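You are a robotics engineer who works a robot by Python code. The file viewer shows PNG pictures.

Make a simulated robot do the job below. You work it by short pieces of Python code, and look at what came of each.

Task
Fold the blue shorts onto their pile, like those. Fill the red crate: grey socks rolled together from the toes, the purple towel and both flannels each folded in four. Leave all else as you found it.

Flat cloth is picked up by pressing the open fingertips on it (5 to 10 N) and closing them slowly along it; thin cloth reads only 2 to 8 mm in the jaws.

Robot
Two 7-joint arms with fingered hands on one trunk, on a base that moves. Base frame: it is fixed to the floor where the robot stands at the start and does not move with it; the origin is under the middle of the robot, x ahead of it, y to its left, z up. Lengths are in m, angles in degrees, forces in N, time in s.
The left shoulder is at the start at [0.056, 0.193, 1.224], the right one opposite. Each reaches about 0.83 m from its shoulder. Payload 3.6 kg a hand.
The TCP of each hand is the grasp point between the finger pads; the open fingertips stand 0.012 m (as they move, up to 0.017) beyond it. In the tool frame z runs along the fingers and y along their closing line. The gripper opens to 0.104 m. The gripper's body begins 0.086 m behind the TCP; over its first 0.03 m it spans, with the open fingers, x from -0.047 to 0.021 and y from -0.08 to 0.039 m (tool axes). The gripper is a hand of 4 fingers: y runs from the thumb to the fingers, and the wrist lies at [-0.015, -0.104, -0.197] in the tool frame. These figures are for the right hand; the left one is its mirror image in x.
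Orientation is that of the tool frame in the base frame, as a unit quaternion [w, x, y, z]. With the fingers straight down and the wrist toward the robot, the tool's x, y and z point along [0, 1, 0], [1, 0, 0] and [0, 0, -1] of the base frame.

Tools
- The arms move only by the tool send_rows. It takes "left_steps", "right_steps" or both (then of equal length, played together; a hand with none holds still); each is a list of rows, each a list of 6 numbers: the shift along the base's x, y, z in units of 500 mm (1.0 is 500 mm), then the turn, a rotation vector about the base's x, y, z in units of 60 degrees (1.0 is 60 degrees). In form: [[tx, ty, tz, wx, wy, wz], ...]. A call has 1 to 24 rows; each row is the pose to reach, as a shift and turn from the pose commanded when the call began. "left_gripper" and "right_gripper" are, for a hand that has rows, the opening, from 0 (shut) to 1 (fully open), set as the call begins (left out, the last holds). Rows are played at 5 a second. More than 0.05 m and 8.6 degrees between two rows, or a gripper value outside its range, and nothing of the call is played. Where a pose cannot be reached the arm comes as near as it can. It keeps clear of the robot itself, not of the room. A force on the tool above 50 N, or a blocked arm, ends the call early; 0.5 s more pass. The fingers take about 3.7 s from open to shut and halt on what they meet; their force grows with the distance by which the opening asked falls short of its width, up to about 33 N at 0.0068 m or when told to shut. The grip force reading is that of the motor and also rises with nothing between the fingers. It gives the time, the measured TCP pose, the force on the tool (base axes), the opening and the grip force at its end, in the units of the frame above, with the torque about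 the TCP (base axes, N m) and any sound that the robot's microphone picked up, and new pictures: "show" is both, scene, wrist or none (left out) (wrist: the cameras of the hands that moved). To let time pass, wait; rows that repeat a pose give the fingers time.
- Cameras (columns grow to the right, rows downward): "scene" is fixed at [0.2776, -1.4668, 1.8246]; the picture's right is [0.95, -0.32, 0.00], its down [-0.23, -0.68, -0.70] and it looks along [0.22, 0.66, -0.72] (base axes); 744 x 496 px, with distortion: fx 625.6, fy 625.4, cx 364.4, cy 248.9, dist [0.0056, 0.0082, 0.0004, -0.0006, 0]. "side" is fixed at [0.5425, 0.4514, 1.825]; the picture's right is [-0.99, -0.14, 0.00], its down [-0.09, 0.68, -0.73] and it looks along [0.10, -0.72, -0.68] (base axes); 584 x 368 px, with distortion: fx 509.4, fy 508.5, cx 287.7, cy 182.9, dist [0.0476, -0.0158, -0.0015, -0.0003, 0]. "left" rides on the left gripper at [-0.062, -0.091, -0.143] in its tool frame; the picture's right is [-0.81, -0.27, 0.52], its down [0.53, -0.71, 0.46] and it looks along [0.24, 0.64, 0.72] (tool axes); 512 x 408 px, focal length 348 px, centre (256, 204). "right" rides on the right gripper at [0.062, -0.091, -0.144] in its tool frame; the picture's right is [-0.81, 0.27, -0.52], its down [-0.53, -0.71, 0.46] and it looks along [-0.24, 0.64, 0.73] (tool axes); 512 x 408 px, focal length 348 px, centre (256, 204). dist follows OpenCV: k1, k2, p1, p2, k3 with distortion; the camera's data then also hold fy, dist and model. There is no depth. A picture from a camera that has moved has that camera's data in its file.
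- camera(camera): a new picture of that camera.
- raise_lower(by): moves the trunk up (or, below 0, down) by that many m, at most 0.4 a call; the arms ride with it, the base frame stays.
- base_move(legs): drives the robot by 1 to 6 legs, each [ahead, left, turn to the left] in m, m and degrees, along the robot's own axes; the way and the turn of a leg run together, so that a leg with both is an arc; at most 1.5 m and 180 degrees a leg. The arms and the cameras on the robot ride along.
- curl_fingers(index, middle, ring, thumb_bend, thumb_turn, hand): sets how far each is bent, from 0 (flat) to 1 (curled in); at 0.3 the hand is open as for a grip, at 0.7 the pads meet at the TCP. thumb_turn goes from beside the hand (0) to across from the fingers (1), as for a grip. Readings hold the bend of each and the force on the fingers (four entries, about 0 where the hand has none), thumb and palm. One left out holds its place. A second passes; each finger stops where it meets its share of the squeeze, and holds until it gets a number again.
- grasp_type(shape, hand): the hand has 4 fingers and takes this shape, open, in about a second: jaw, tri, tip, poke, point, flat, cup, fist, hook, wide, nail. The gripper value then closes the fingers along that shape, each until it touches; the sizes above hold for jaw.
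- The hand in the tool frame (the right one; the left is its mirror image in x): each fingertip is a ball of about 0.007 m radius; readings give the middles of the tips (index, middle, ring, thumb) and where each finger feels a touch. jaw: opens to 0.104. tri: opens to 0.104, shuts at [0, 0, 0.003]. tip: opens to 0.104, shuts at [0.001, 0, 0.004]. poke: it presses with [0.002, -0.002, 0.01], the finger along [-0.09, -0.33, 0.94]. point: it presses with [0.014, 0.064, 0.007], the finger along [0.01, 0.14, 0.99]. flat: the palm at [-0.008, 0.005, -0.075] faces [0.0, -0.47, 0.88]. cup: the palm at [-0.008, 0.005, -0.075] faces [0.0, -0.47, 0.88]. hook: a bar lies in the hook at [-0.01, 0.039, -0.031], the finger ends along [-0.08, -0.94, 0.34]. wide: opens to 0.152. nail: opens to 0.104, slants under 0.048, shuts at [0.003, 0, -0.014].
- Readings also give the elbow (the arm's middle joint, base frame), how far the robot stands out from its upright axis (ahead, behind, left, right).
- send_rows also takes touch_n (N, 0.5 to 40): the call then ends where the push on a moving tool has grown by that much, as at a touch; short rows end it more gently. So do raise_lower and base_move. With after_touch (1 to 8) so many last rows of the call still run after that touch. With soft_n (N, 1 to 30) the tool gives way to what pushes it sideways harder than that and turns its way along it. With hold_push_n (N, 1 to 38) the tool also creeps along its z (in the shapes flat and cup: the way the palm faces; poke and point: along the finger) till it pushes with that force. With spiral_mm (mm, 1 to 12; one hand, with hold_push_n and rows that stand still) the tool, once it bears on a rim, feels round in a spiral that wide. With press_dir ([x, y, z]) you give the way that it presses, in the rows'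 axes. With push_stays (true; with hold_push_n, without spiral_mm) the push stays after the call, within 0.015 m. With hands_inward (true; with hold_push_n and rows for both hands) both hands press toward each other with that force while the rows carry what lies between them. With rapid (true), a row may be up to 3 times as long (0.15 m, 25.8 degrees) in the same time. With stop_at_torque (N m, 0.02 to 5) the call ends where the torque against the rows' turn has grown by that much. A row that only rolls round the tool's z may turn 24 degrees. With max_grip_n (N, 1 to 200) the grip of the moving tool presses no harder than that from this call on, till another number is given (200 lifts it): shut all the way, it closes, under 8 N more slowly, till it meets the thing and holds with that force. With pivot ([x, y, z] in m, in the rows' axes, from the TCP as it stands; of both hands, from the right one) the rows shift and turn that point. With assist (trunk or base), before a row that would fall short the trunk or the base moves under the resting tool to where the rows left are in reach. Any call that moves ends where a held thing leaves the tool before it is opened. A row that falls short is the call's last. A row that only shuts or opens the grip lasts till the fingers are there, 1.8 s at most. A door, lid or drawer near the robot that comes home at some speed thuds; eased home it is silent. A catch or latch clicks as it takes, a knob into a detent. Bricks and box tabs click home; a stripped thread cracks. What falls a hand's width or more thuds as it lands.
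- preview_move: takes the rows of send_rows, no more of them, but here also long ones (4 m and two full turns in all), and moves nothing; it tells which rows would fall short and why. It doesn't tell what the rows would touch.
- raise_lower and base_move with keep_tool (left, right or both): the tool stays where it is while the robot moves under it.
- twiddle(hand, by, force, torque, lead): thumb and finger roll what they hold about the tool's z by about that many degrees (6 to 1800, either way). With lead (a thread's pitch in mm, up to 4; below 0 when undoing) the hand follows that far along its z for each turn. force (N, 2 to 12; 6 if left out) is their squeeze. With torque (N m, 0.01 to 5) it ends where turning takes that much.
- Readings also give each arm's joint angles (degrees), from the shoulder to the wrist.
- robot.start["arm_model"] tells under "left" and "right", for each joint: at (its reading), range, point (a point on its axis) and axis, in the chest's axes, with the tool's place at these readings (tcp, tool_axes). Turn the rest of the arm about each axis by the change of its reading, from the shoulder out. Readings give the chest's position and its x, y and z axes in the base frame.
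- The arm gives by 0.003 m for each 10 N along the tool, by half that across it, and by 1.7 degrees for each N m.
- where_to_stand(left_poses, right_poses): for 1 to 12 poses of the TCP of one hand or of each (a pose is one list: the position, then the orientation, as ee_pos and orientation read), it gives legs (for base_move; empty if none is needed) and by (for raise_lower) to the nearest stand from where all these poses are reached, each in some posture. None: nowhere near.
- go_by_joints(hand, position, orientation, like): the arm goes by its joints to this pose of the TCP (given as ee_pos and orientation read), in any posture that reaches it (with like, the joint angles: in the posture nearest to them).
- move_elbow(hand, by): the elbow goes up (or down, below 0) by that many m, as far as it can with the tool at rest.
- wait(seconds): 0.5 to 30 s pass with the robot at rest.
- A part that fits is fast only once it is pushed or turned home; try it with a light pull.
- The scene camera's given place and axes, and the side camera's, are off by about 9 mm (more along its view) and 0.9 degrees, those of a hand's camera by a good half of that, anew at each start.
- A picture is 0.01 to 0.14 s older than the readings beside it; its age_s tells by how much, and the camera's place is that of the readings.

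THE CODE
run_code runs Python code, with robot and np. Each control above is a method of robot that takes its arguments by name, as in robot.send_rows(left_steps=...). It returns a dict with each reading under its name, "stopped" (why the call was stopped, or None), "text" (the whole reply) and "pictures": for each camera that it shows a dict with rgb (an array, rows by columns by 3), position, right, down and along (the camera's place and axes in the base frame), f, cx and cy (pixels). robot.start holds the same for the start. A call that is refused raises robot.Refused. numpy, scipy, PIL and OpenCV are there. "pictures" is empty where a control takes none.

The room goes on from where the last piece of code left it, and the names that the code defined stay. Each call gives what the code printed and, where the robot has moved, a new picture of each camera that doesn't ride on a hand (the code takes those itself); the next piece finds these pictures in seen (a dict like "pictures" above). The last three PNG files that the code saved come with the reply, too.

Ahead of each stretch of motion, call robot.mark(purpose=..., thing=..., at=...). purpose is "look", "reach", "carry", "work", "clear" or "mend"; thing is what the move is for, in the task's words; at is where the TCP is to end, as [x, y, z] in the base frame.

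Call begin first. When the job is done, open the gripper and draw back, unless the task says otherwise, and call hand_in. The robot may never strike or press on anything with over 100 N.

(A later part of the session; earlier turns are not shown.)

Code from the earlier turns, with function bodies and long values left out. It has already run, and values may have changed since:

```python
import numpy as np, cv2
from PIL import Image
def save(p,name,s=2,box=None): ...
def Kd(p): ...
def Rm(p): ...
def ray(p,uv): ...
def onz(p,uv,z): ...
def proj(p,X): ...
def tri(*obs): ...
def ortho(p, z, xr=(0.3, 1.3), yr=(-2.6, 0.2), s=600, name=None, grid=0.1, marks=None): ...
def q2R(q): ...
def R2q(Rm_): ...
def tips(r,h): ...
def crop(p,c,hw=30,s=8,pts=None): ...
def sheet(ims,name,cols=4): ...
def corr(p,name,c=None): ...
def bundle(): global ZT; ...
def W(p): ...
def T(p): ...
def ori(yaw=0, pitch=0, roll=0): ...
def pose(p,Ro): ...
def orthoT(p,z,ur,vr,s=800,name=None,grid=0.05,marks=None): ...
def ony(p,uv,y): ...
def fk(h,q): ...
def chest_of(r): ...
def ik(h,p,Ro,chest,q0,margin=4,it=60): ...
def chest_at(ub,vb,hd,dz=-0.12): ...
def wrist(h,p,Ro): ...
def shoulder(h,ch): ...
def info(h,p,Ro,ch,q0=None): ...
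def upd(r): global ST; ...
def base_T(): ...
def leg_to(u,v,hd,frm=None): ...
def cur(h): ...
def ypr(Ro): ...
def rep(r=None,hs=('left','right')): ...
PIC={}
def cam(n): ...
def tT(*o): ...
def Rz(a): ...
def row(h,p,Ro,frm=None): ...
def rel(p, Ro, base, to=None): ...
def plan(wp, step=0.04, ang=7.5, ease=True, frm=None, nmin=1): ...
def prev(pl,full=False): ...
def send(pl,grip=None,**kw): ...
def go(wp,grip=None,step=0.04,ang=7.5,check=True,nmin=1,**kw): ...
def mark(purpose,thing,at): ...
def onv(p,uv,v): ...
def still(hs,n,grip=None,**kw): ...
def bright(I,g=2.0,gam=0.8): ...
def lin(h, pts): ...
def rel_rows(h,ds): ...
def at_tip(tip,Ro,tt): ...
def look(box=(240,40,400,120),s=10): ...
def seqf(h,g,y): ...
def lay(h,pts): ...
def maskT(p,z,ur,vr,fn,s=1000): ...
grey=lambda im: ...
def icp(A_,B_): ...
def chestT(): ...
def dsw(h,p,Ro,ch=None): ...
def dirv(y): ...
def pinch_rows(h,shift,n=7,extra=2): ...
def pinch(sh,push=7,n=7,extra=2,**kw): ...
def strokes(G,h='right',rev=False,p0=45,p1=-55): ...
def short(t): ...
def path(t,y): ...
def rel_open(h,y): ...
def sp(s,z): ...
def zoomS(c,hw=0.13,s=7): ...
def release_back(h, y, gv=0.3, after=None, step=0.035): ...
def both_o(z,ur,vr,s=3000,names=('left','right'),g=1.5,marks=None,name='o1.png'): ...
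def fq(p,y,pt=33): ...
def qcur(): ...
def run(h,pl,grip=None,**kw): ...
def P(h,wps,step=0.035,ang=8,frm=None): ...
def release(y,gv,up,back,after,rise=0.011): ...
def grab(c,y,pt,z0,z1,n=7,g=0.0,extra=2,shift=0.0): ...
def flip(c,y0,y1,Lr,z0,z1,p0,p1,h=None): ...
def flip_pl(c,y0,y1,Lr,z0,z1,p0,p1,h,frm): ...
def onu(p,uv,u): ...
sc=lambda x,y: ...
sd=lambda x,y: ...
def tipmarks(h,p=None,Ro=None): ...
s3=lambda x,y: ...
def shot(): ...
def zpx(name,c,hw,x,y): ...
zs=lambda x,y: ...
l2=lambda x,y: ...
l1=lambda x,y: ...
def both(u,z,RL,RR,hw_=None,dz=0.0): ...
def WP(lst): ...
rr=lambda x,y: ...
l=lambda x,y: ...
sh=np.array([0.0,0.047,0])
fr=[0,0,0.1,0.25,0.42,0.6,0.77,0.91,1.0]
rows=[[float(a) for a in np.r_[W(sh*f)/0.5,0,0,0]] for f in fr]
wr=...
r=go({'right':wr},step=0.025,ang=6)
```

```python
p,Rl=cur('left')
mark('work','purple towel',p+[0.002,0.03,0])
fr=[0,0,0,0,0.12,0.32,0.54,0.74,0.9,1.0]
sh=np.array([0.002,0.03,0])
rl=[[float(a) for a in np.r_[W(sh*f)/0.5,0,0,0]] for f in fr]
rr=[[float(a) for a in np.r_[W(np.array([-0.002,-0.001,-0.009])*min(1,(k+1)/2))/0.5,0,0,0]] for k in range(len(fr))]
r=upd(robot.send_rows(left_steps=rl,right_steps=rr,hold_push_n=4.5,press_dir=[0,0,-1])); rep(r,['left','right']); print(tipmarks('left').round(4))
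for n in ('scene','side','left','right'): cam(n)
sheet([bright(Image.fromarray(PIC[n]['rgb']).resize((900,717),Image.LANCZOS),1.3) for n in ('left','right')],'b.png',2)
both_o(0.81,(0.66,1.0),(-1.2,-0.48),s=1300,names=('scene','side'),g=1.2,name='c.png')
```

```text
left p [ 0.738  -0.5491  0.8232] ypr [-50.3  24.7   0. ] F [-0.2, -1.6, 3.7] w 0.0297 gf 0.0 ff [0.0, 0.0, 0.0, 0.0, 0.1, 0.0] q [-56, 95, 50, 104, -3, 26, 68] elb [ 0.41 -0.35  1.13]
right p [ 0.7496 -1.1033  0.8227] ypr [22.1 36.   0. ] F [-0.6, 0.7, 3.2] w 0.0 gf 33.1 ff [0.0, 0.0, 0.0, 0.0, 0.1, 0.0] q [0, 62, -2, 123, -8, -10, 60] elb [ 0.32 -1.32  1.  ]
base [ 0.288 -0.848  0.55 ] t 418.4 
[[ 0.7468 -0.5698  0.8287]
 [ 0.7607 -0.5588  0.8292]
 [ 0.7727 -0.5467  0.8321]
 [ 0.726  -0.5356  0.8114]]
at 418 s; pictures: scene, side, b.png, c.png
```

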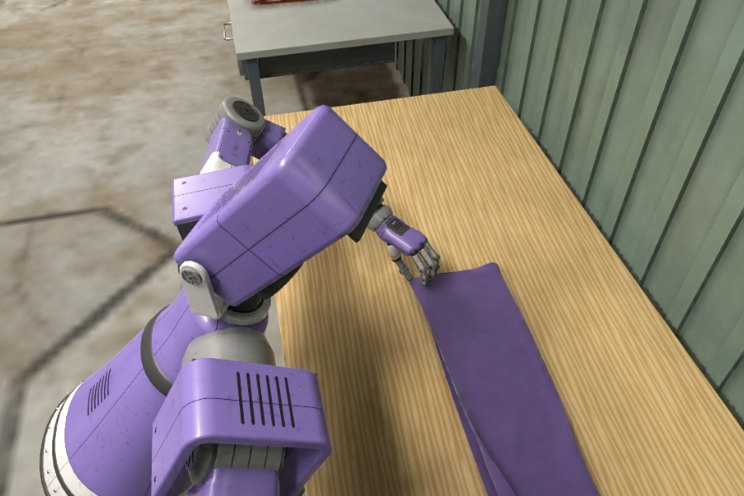

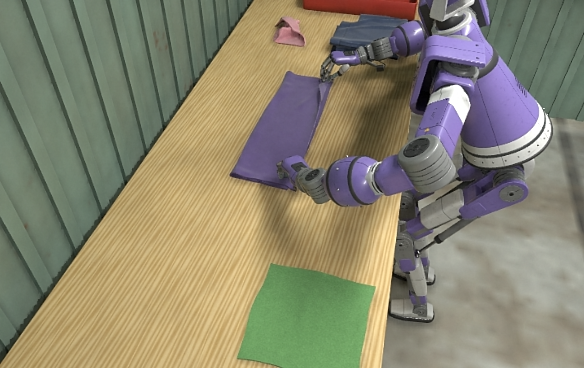

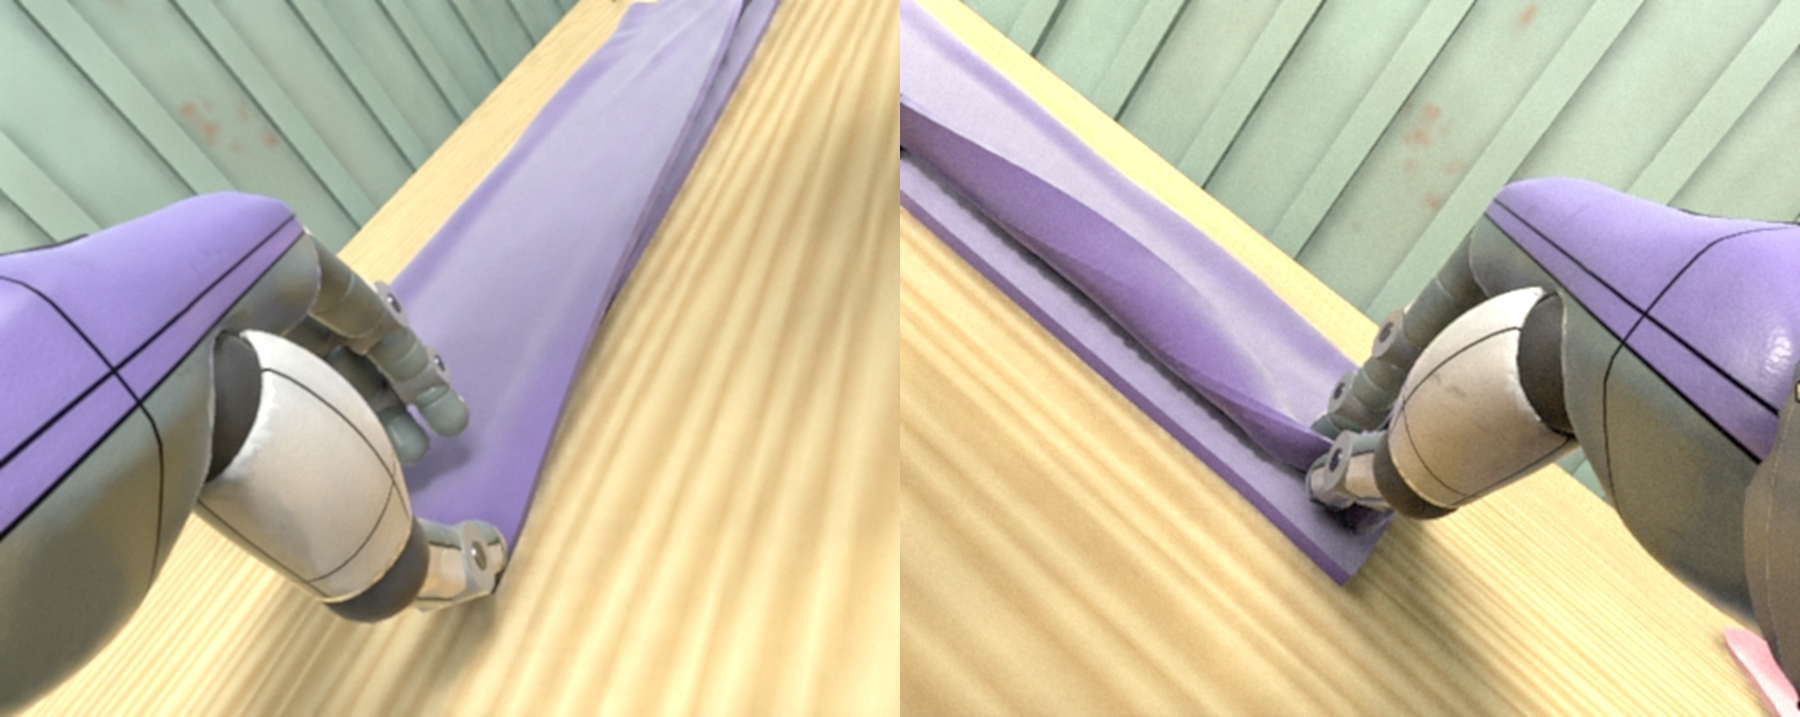

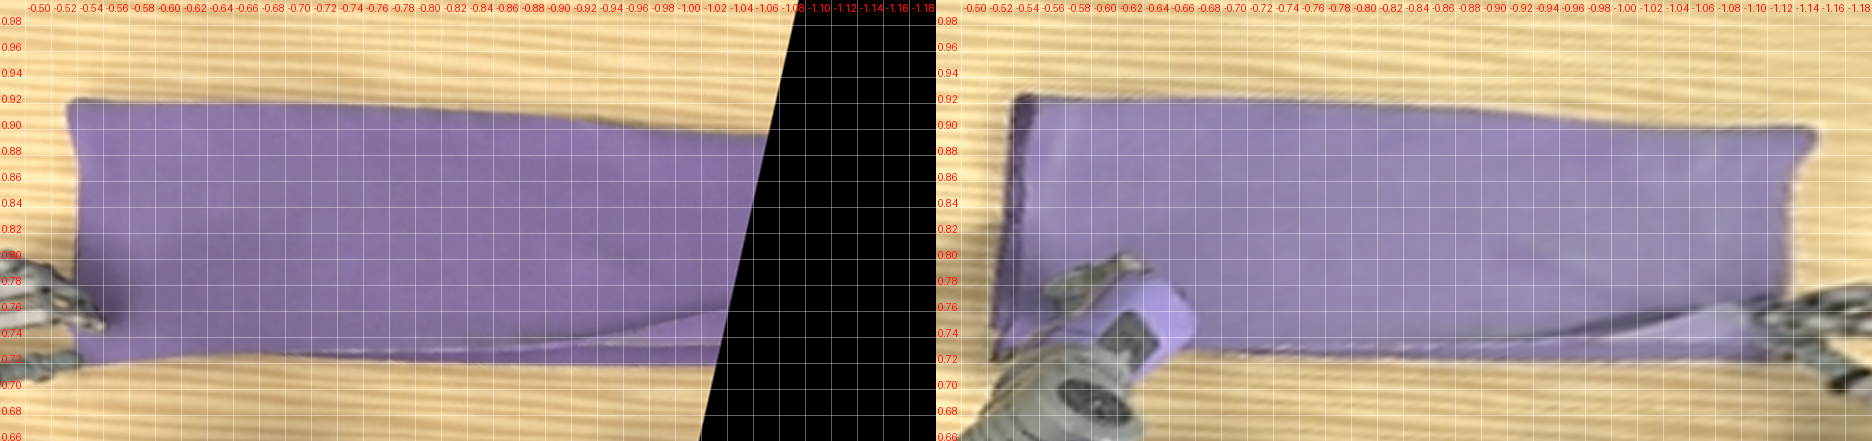

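```python
p,Ro=cur('right'); d=dirv(22)
p1=[(p+d*a+[0,0,z],Ro) for a,z in ((0,0.003),(0.001,0.006),(0.002,0.009),(0.002,0.012),(0.001,0.014),(0.0,0.015))]
mark('clear','purple towel',p1[-1][0])
r=run('right',p1,0.32)
for n in ('scene','side','right'): cam(n)
bright(Image.fromarray(PIC['right']['rgb']).resize((1024,816),Image.LANCZOS),1.4).save('b.png')
zoomS([0.76,-1.08,0.83],hw=0.12)
print(tipmarks('right').round(4))
```

```text
right p [ 0.7497 -1.1029  0.8364] ypr [22.  35.9  0. ] F [-0.5, -0.1, 0.3] w 0.0302 gf 6.2 ff [0.0, 0.1, 0.0, 0.0, 0.0, 0.0] q [-1, 64, 0, 125, -6, -11, 61] elb [ 0.32 -1.32  1.01]
base [ 0.288 -0.848  0.55 ] t 420.0 
[[ 0.7626 -1.0918  0.8464]
 [ 0.7714 -1.1063  0.8461]
 [ 0.7751 -1.122   0.8482]
 [ 0.7406 -1.1061  0.8301]]
at 420 s; pictures: scene, side, b.png, zoom.png
```

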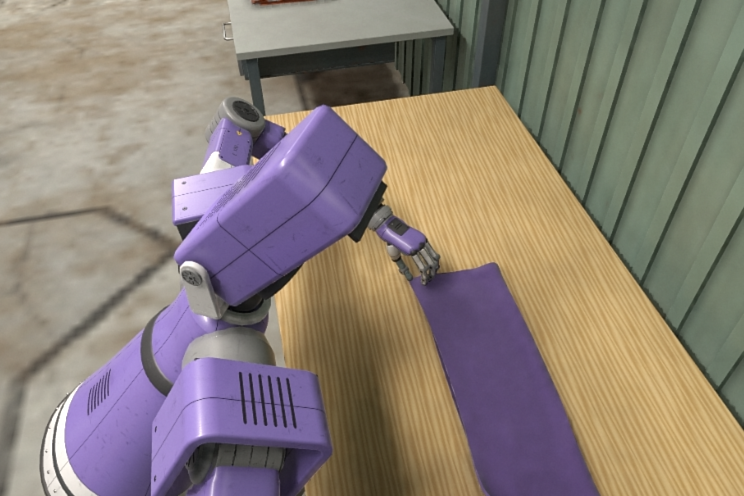

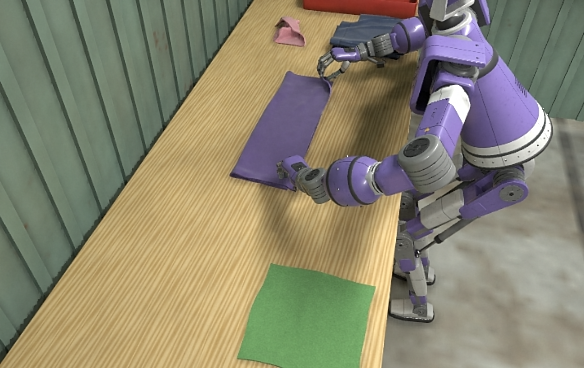

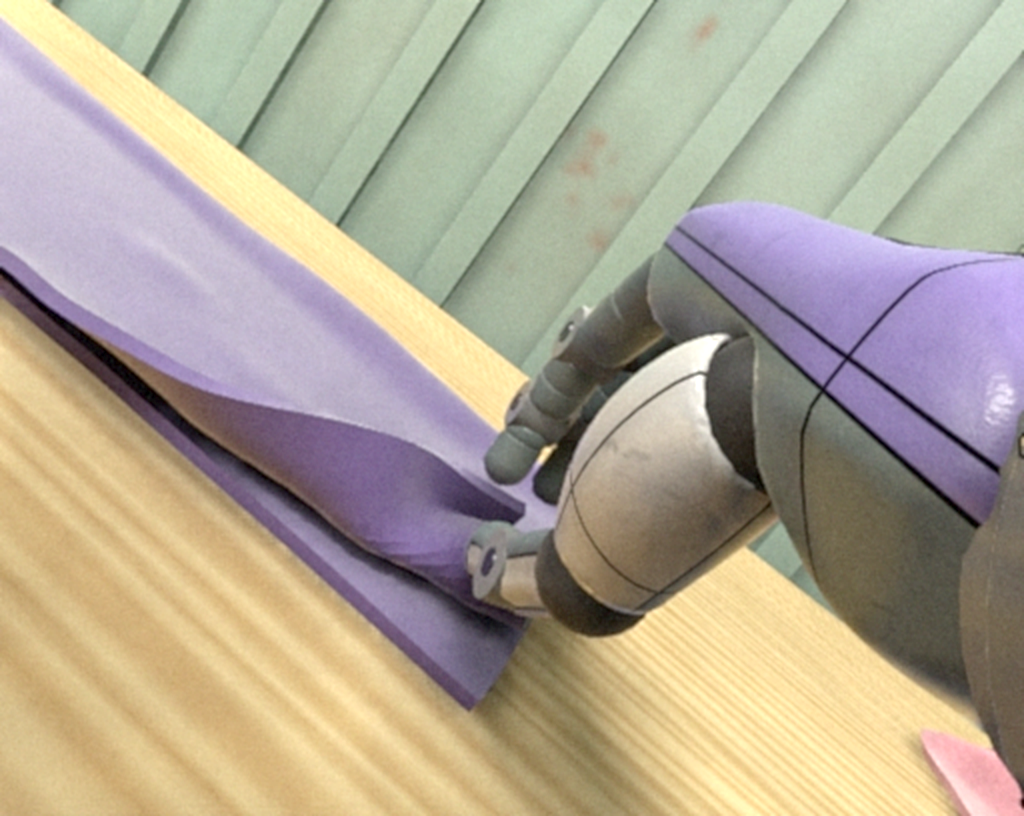

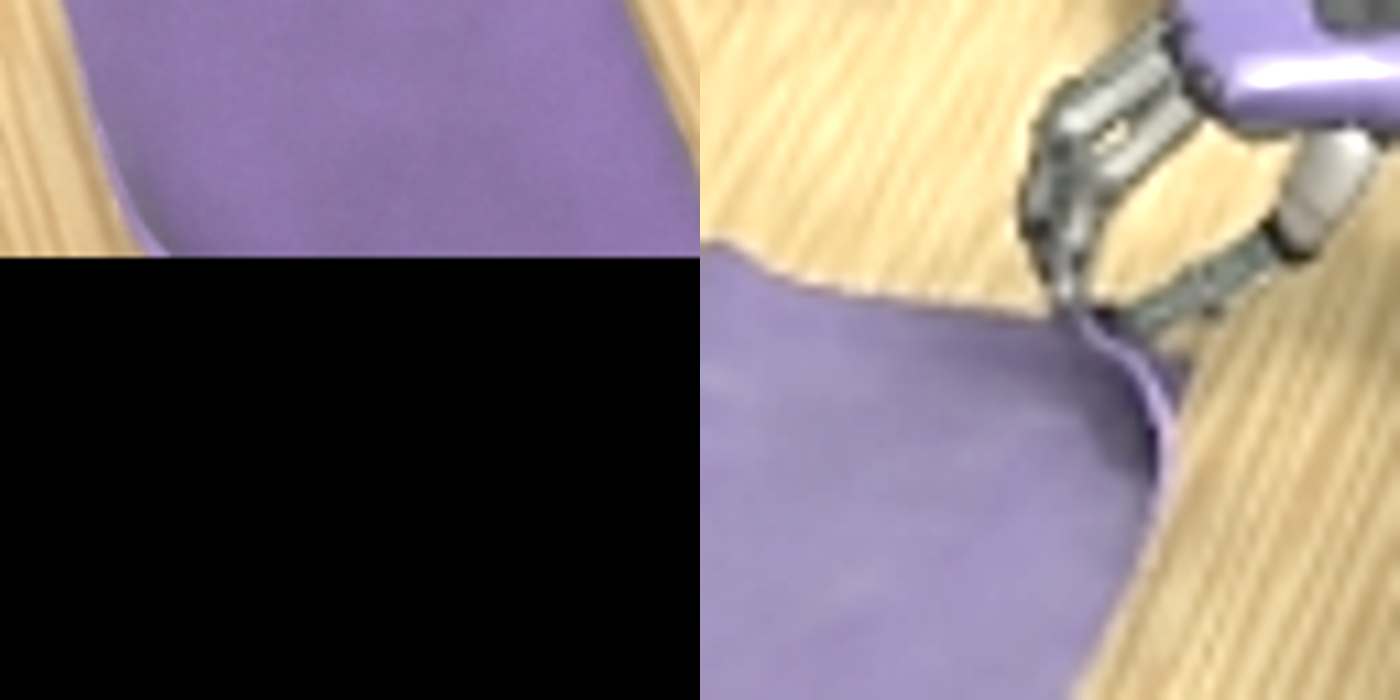

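```python
p,Ro=cur('right'); d=dirv(12)
pl_,Rl=cur('left')
wr=[(p-d*0.025+[0,0,-0.002],Ro),(p-d*0.05+[0,0,0.002],ori(24,34)),(p-d*0.055+[0,0.012,0.035],ori(30,28))]
wl=[(pl_+[0,0,0.0005],Rl),(pl_+[0,0,0.012],Rl),(pl_+[-0.01,0.005,0.05],ori(-48,23))]
mark('clear','purple towel',wr[-1][0])
r=go({'left':wl,'right':wr},step=0.022,ang=6)
for n in ('scene','side','left','right'): cam(n)
sheet([bright(Image.fromarray(PIC[n]['rgb']).resize((900,717),Image.LANCZOS),1.3) for n in ('left','right')],'b.png',2)
both_o(0.81,(0.66,1.0),(-1.2,-0.48),s=1300,names=('scene','side'),g=1.2,name='c.png')
```

```text
left p [ 0.7286 -0.5435  0.872 ] ypr [-47.7  23.2  -0. ] F [0.1, 0.2, 0.4] w 0.0285 gf 0.1 ff [0.0, 0.1, 0.0, 0.1, 0.0, 0.0] q [-39, 85, 46, 112, -36, 27, 102] elb [ 0.36 -0.34  1.12]
right p [ 0.6956 -1.1024  0.8714] ypr [30.  28.2 -0.3] F [-0.8, 0.2, 0.3] w 0.0348 gf 0.0 ff [0.1, 0.0, 0.1, 0.0, 0.0, 0.1] q [-48, 76, 45, 135, 5, -8, 61] elb [ 0.32 -1.35  1.11]
base [ 0.288 -0.848  0.55 ] t 422.3
at 422 s; pictures: scene, side, b.png, c.png
```

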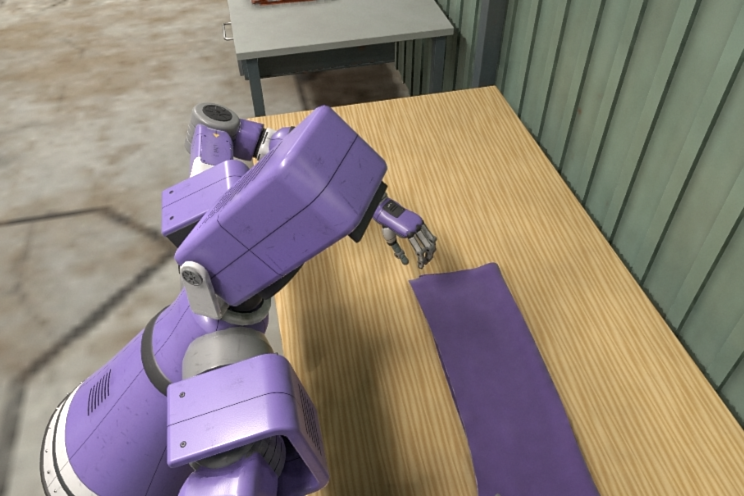

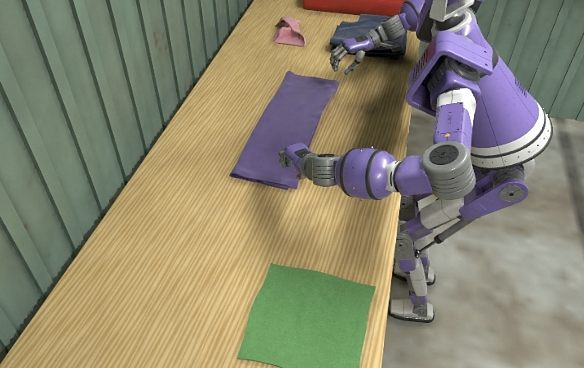

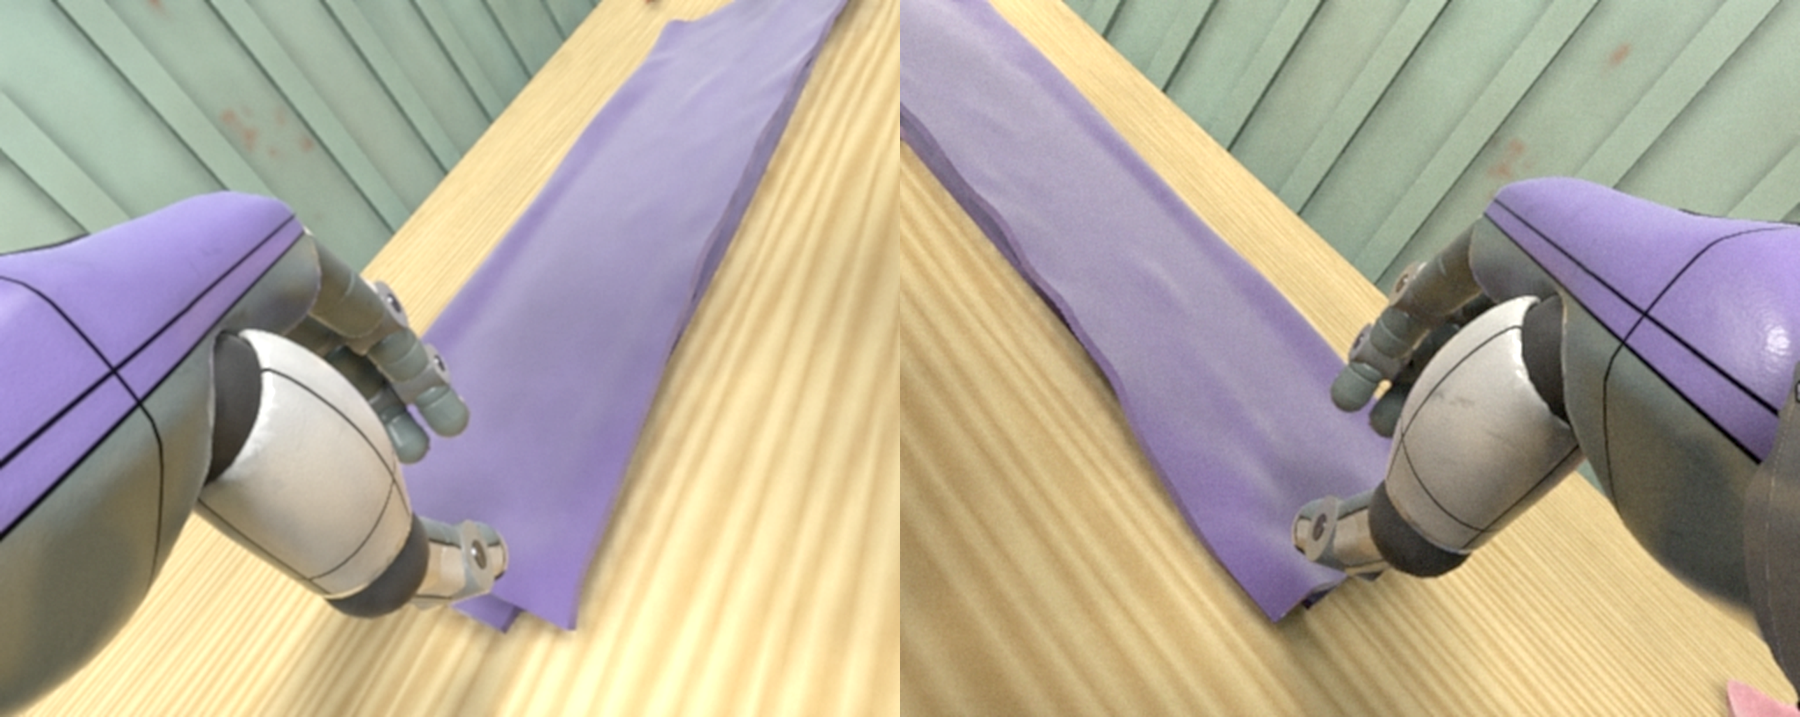

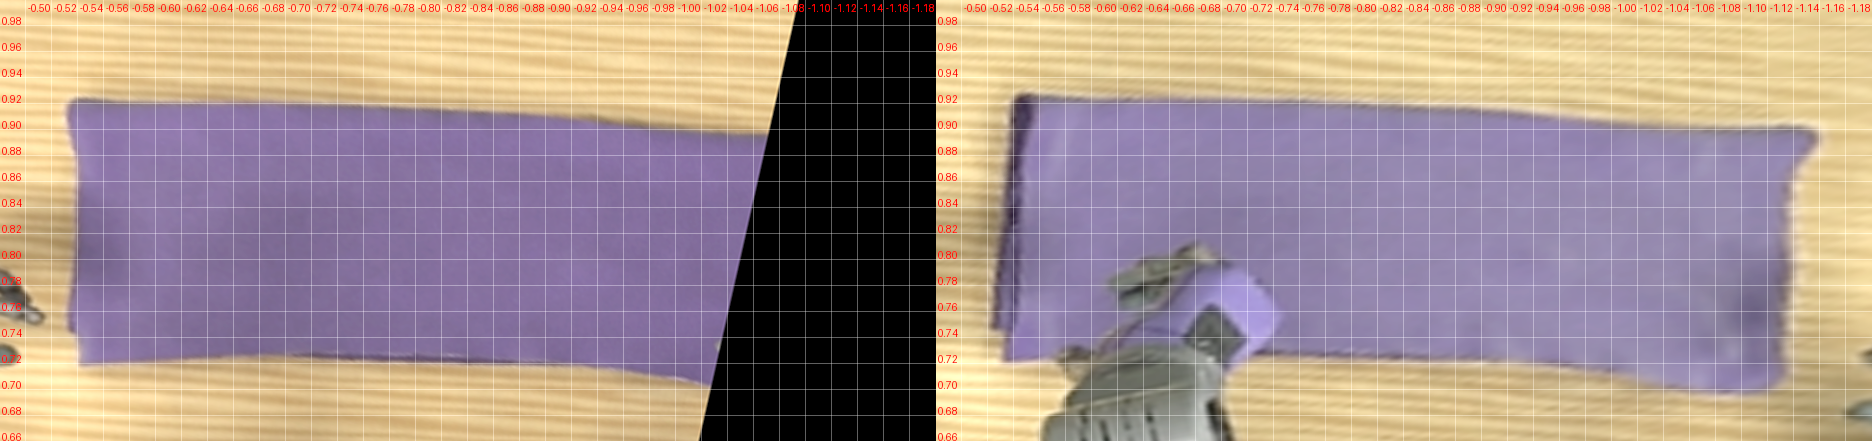

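```python
c=np.array([0.817,-0.827,0.0])
wr=[(np.array([0.75,-1.01,0.895]),ori(50,18)),(np.array([0.805,-0.88,0.885]),ori(78,6)),(c+[0,0,0.85],ori(88,1)),(c+[0,0,0.832],ori(88,1))]
wl=[(np.array([0.735,-0.53,0.91]),ori(-42,24)),(np.array([0.74,-0.52,0.95]),ori(-35,26)),(np.array([0.745,-0.515,0.975]),ori(-30,28)),(np.array([0.745,-0.515,0.98]),ori(-30,28))]
pl=plan({'left':wl,'right':wr},0.04,7.5); print(len(pl['right']),prev(pl,True))
for w in wr: print(dsw('right',*w))
# later lift
print(prev(plan({'right':wr+[(c+[0,0,0.95],ori(88,1)),(c+[0,0,1.08],ori(80,3)),(c+[0.0,-0.08,1.11],ori(40,15)),(c+[0.03,-0.17,1.13],ori(0,30))]},0.04,7.5),True))
```

```text
11 every row is in reach
0.3240213425622331
0.4364177718355388
0.4849498592084674
0.4888470639187315
every row is in reach
at 422 s; pictures: scene, side
```

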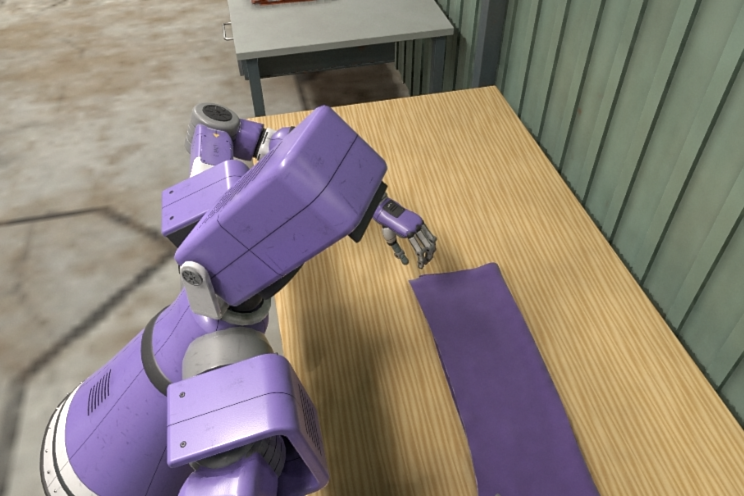

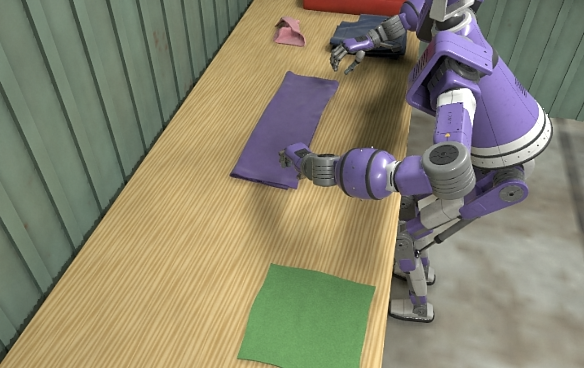

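```python
A=bright(orthoT(PIC['left'],0.809,(0.68,0.96),(-0.62,-0.48),2500,grid=0.02),1.3)
B=bright(orthoT(PIC['scene'],0.812,(0.68,0.96),(-0.62,-0.48),2500,grid=0.02),1.3)
C=bright(orthoT(PIC['right'],0.809,(0.68,0.96),(-1.18,-1.04),2500,grid=0.02),1.5)
D=bright(orthoT(PIC['side'],0.812,(0.68,0.96),(-1.18,-1.04),2500,grid=0.02),1.3)
E=bright(orthoT(PIC['side'],0.806,(0.68,0.96),(-0.62,-0.48),2500,grid=0.02),1.3)
sheet([A,B,E,C,D],'o1.png',5)
```

```text
at 422 s; pictures: o1.png
```

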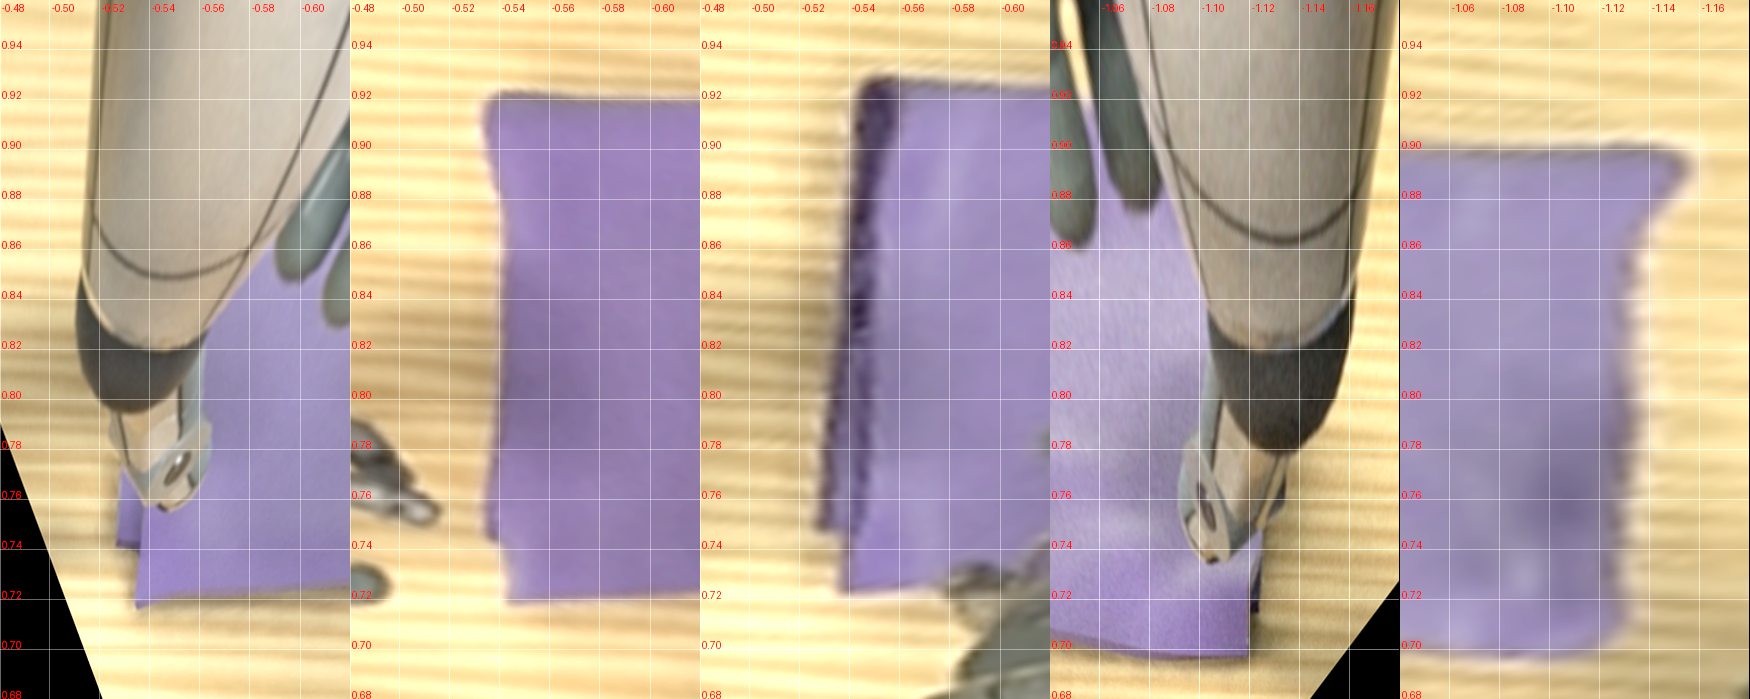

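```python
c=np.array([0.817,-0.833,0.0])
wr=[(np.array([0.75,-1.01,0.895]),ori(50,18)),(np.array([0.805,-0.885,0.885]),ori(77,6)),(c+[0,0,0.85],ori(87,0.5)),(c+[0,0,0.8255],ori(87,0.5))]
mark('reach','purple towel',wr[-1][0])
r=go({'left':wl,'right':wr},grip={'right':0.75,'left':0.5},step=0.035,ang=7)
print(tipmarks('right').round(4))
for n in ('scene','side','left','right'): cam(n)
sheet([bright(Image.fromarray(PIC[n]['rgb']).resize((900,717),Image.LANCZOS),1.3) for n in ('left','right')],'b.png',2)
```

```text
left p [ 0.7444 -0.5151  0.9801] ypr [-29.9  28.   -0.1] F [-0.4, 0.1, 0.3] w 0.0524 gf 0.1 ff [0.1, 0.1, 0.0, 0.0, 0.1, 0.0] q [-44, 75, 70, 123, -71, 26, 152] elb [ 0.31 -0.35  1.12]
right p [ 0.8179 -0.833   0.8251] ypr [87.1  0.3  0. ] F [-0.4, 0.1, 0.4] w 0.0762 gf 0.0 ff [0.0, 0.1, 0.1, 0.0, 0.1, 0.0] q [81, 20, -50, 83, 74, -77, -42] elb [ 0.61 -1.12  0.96]
base [ 0.288 -0.848  0.55 ] t 426.8 
[[ 0.8143 -0.7877  0.8217]
 [ 0.8309 -0.7871  0.8212]
 [ 0.847  -0.7879  0.8255]
 [ 0.8155 -0.88    0.8218]]
at 427 s; pictures: scene, side, b.png
```

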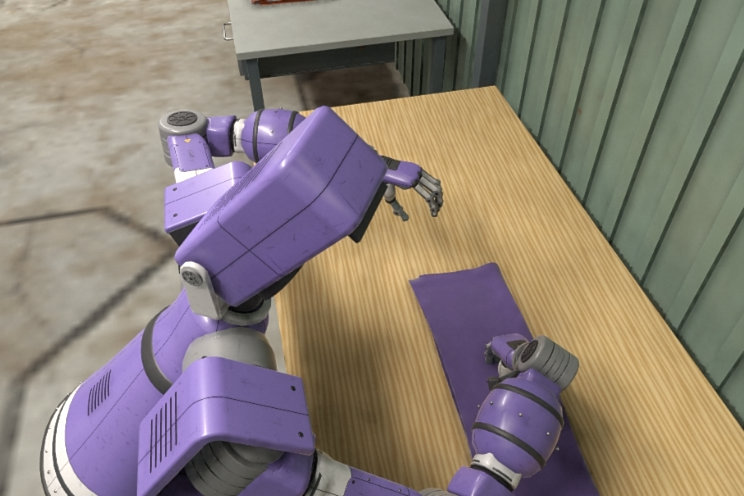

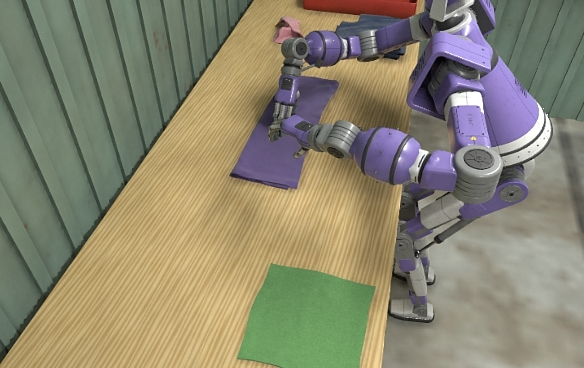

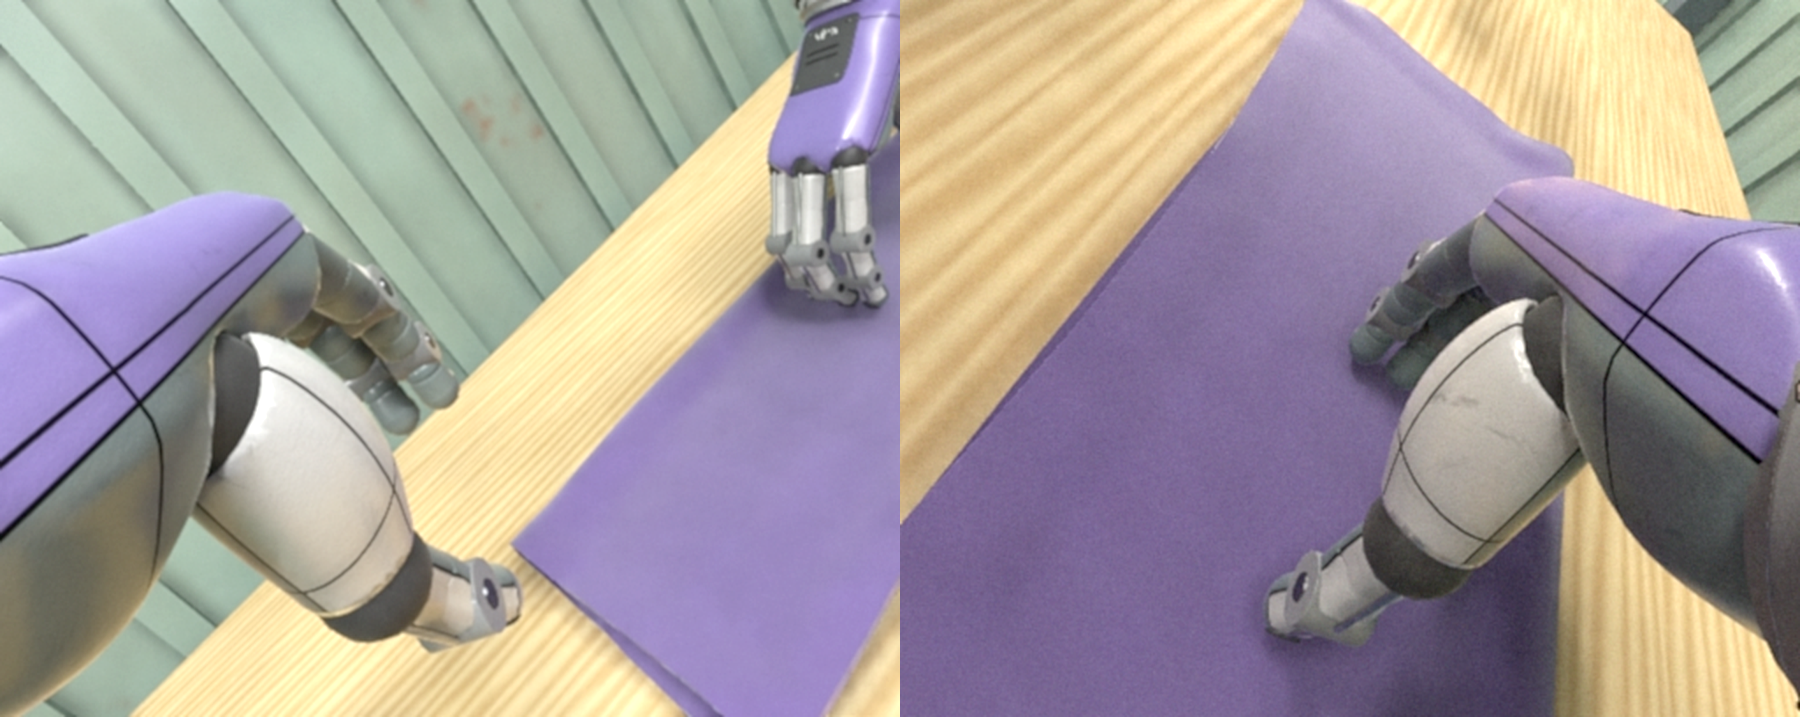

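```python
mark('work','purple towel',c+[0,0,0.819])
still(['right'],3,hold_push_n=9)
r=pinch({'right':[0,0,0]},push=9,n=13,extra=3)
print(tipmarks('right').round(4))
for n in ('scene','side','left','right'): cam(n)
sheet([bright(Image.fromarray(PIC[n]['rgb']).resize((900,717),Image.LANCZOS),1.3) for n in ('left','right')],'b.png',2)
both_o(0.81,(0.66,1.0),(-1.2,-0.48),s=1300,names=('scene','side'),g=1.2,name='c.png')
```

```text
right p [ 0.8177 -0.8329  0.817 ] ypr [87.   0.5 -0.1] F [-0.8, -0.4, 4.6] w 0.0762 gf 0.1 ff [0.0, 0.1, 0.0, 0.0, 0.0, 0.0] q [80, 19, -50, 82, 73, -76, -43] elb [ 0.61 -1.12  0.96]
base [ 0.288 -0.848  0.55 ] t 427.8 
right p [ 0.8178 -0.8319  0.8174] ypr [87.1  0.6 -0.3] F [0.1, 0.1, 9.2] w 0.0 gf 32.8 ff [0.1, 0.0, 0.0, 0.1, 0.0, 0.0] q [80, 19, -50, 82, 73, -76, -43] elb [ 0.61 -1.12  0.96]
base [ 0.288 -0.848  0.55 ] t 434.8 
[[ 0.812  -0.8299  0.8135]
 [ 0.8286 -0.829   0.8138]
 [ 0.8458 -0.832   0.8169]
 [ 0.8164 -0.8483  0.8149]]
at 435 s; pictures: scene, side, b.png, c.png
```

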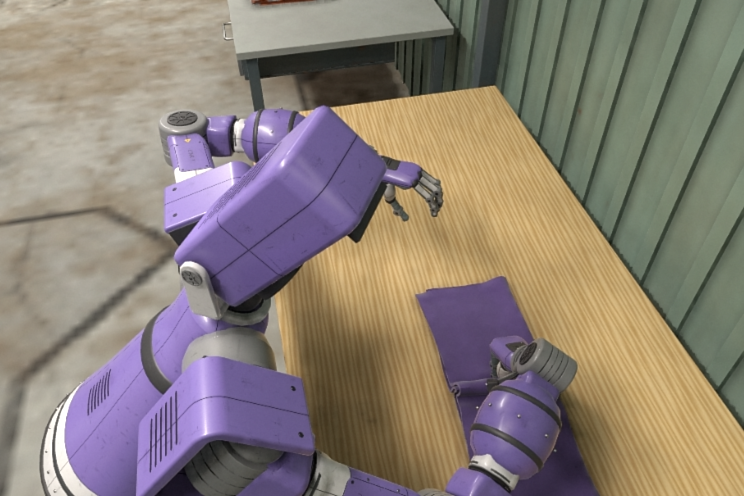

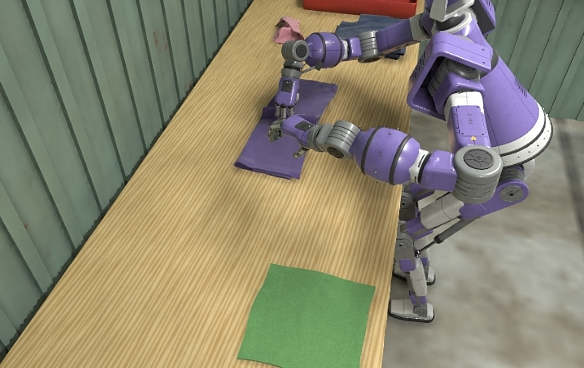

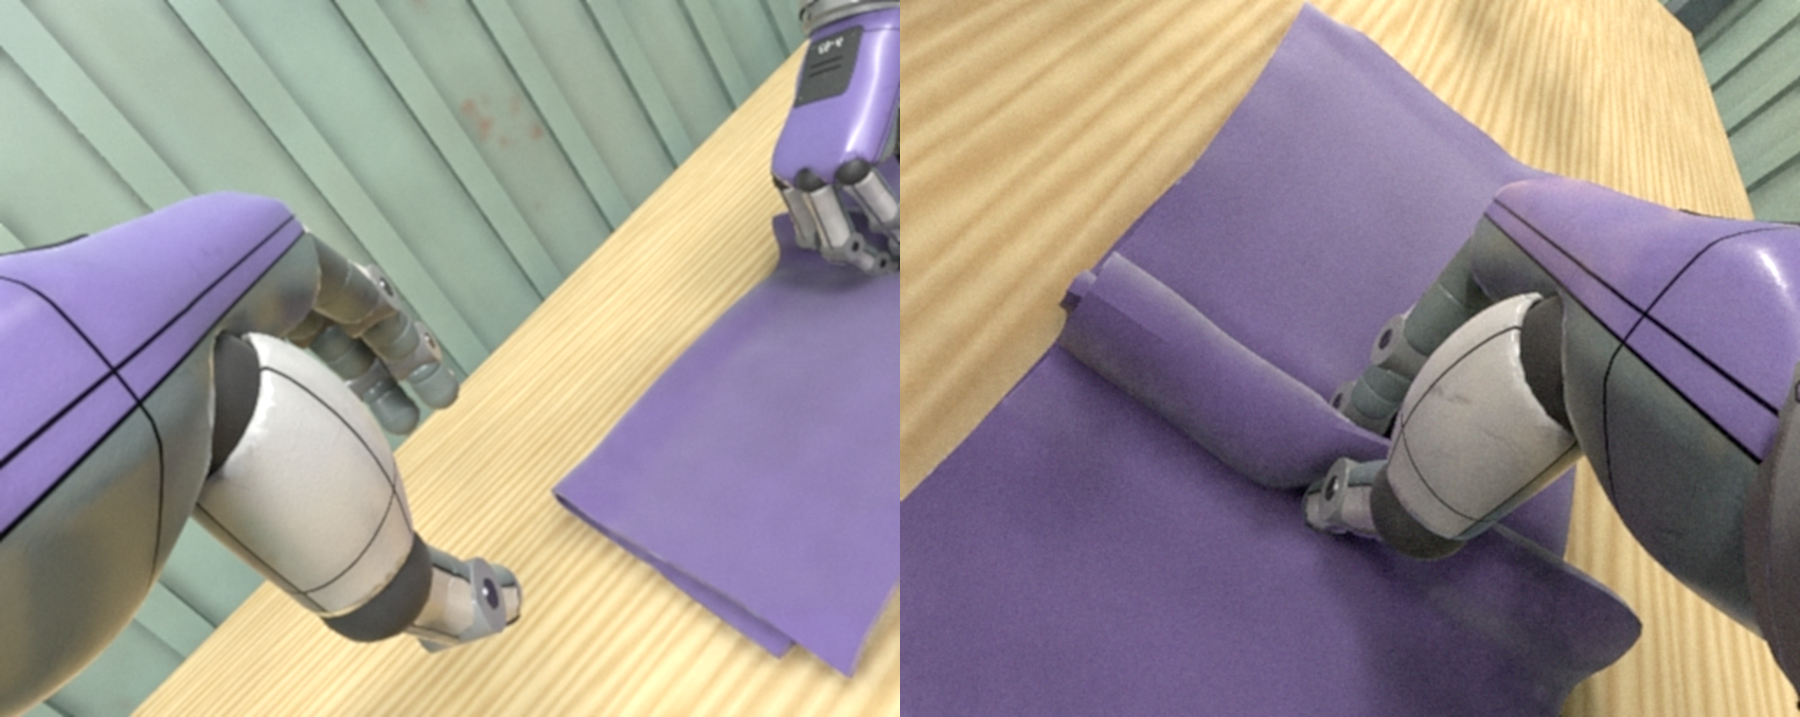

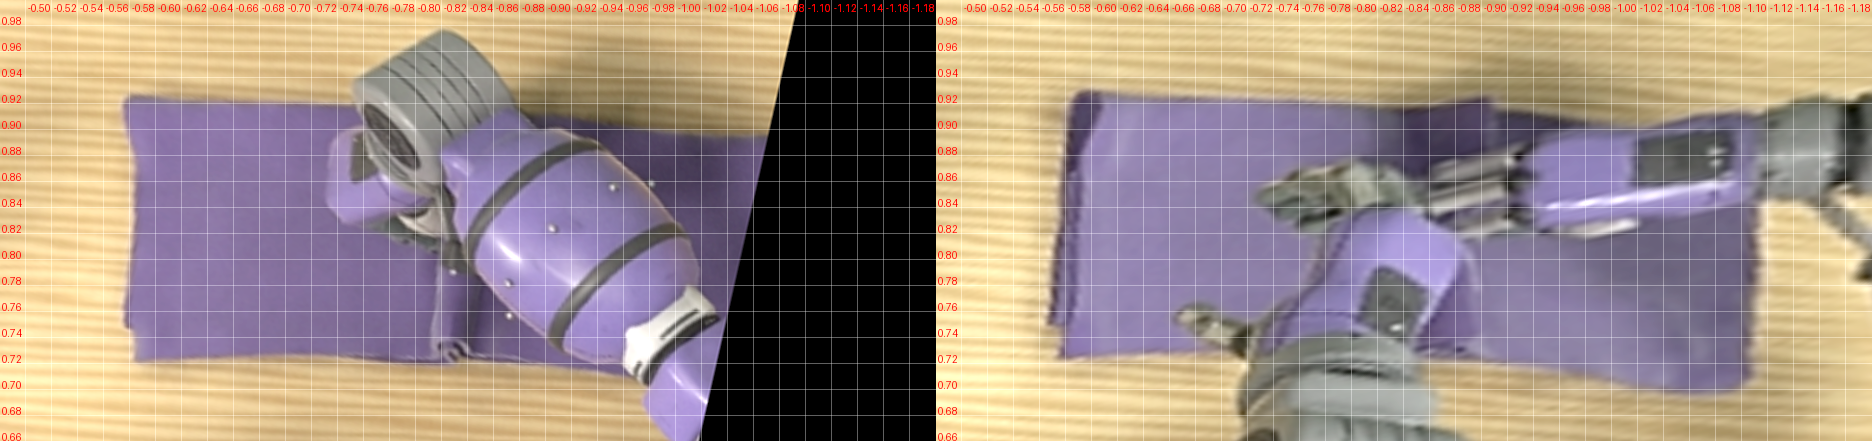

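```python
p,Ro=cur('right')
wr=[(p+[0,-0.003,0.04],Ro),(p+[0,-0.005,0.15],Ro),(p+[0,-0.005,0.27],ori(85,1)),(np.array([0.83,-0.86,1.135]),ori(70,6)),(np.array([0.88,-0.95,1.17]),ori(35,20)),(np.array([0.94,-1.04,1.18]),ori(0,33))]
pl=plan({'right':wr},0.03,6); print(len(pl['right']),prev(pl,True))
for w in wr: print(round(dsw('right',*w),3),end=' ')
B=(0.2,-1.62,0)
lay=[((1.0,-1.818,1.17),ori(0,40)),((0.96,-1.818,1.11),ori(0,40)),((0.87,-1.818,1.04),ori(0,40)),((0.79,-1.818,0.96),ori(0,36)),((0.73,-1.818,0.885),ori(0,32)),((0.695,-1.818,0.84),ori(0,30))]
l2=[rel(a,b,B) for a,b in lay]
print([round(dsw('right',*w),3) for w in l2])
print(prev(plan({'right':wr+l2},0.04,7),True))
```

```text
26 every row is in reach
0.481 0.473 0.49 0.476 0.428 0.409 [np.float64(0.532), np.float64(0.483), np.float64(0.391), np.float64(0.327), np.float64(0.301), np.float64(0.296)]
every row is in reach
at 435 s; pictures: scene, side
```

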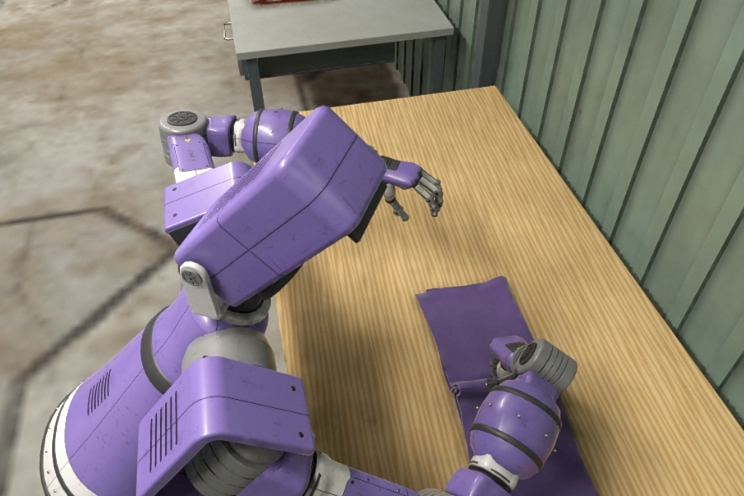

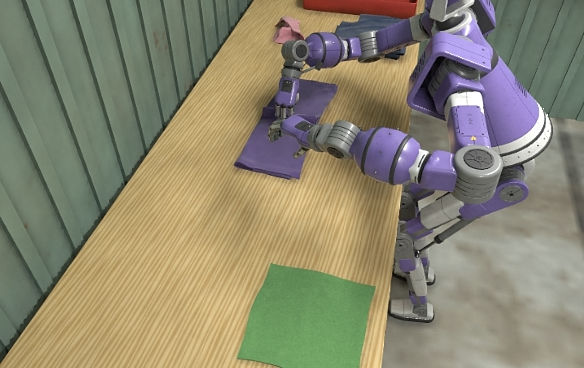

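```python
mark('work','purple towel',wr[3][0])
r=go({'right':wr[:4]},step=0.03,ang=6)
for n in ('scene','side','left','right'): cam(n)
sheet([bright(Image.fromarray(PIC[n]['rgb']).resize((900,717),Image.LANCZOS),1.3) for n in ('left','right')],'b.png',2)
zoomS([0.83,-0.86,0.98],hw=0.24)
```

```text
right p [ 0.8295 -0.8612  1.1306] ypr [70.2  5.9  0.3] F [-0.8, -0.2, -0.8] w 0.0 gf 32.9 ff [0.0, 0.0, 0.0, 0.0, 0.0, 0.0] q [109, 20, -37, 87, 83, -96, -10] elb [ 0.66 -1.13  1.11]
base [ 0.288 -0.848  0.55 ] t 438.0
at 440 s; pictures: scene, side, b.png, zoom.png
```

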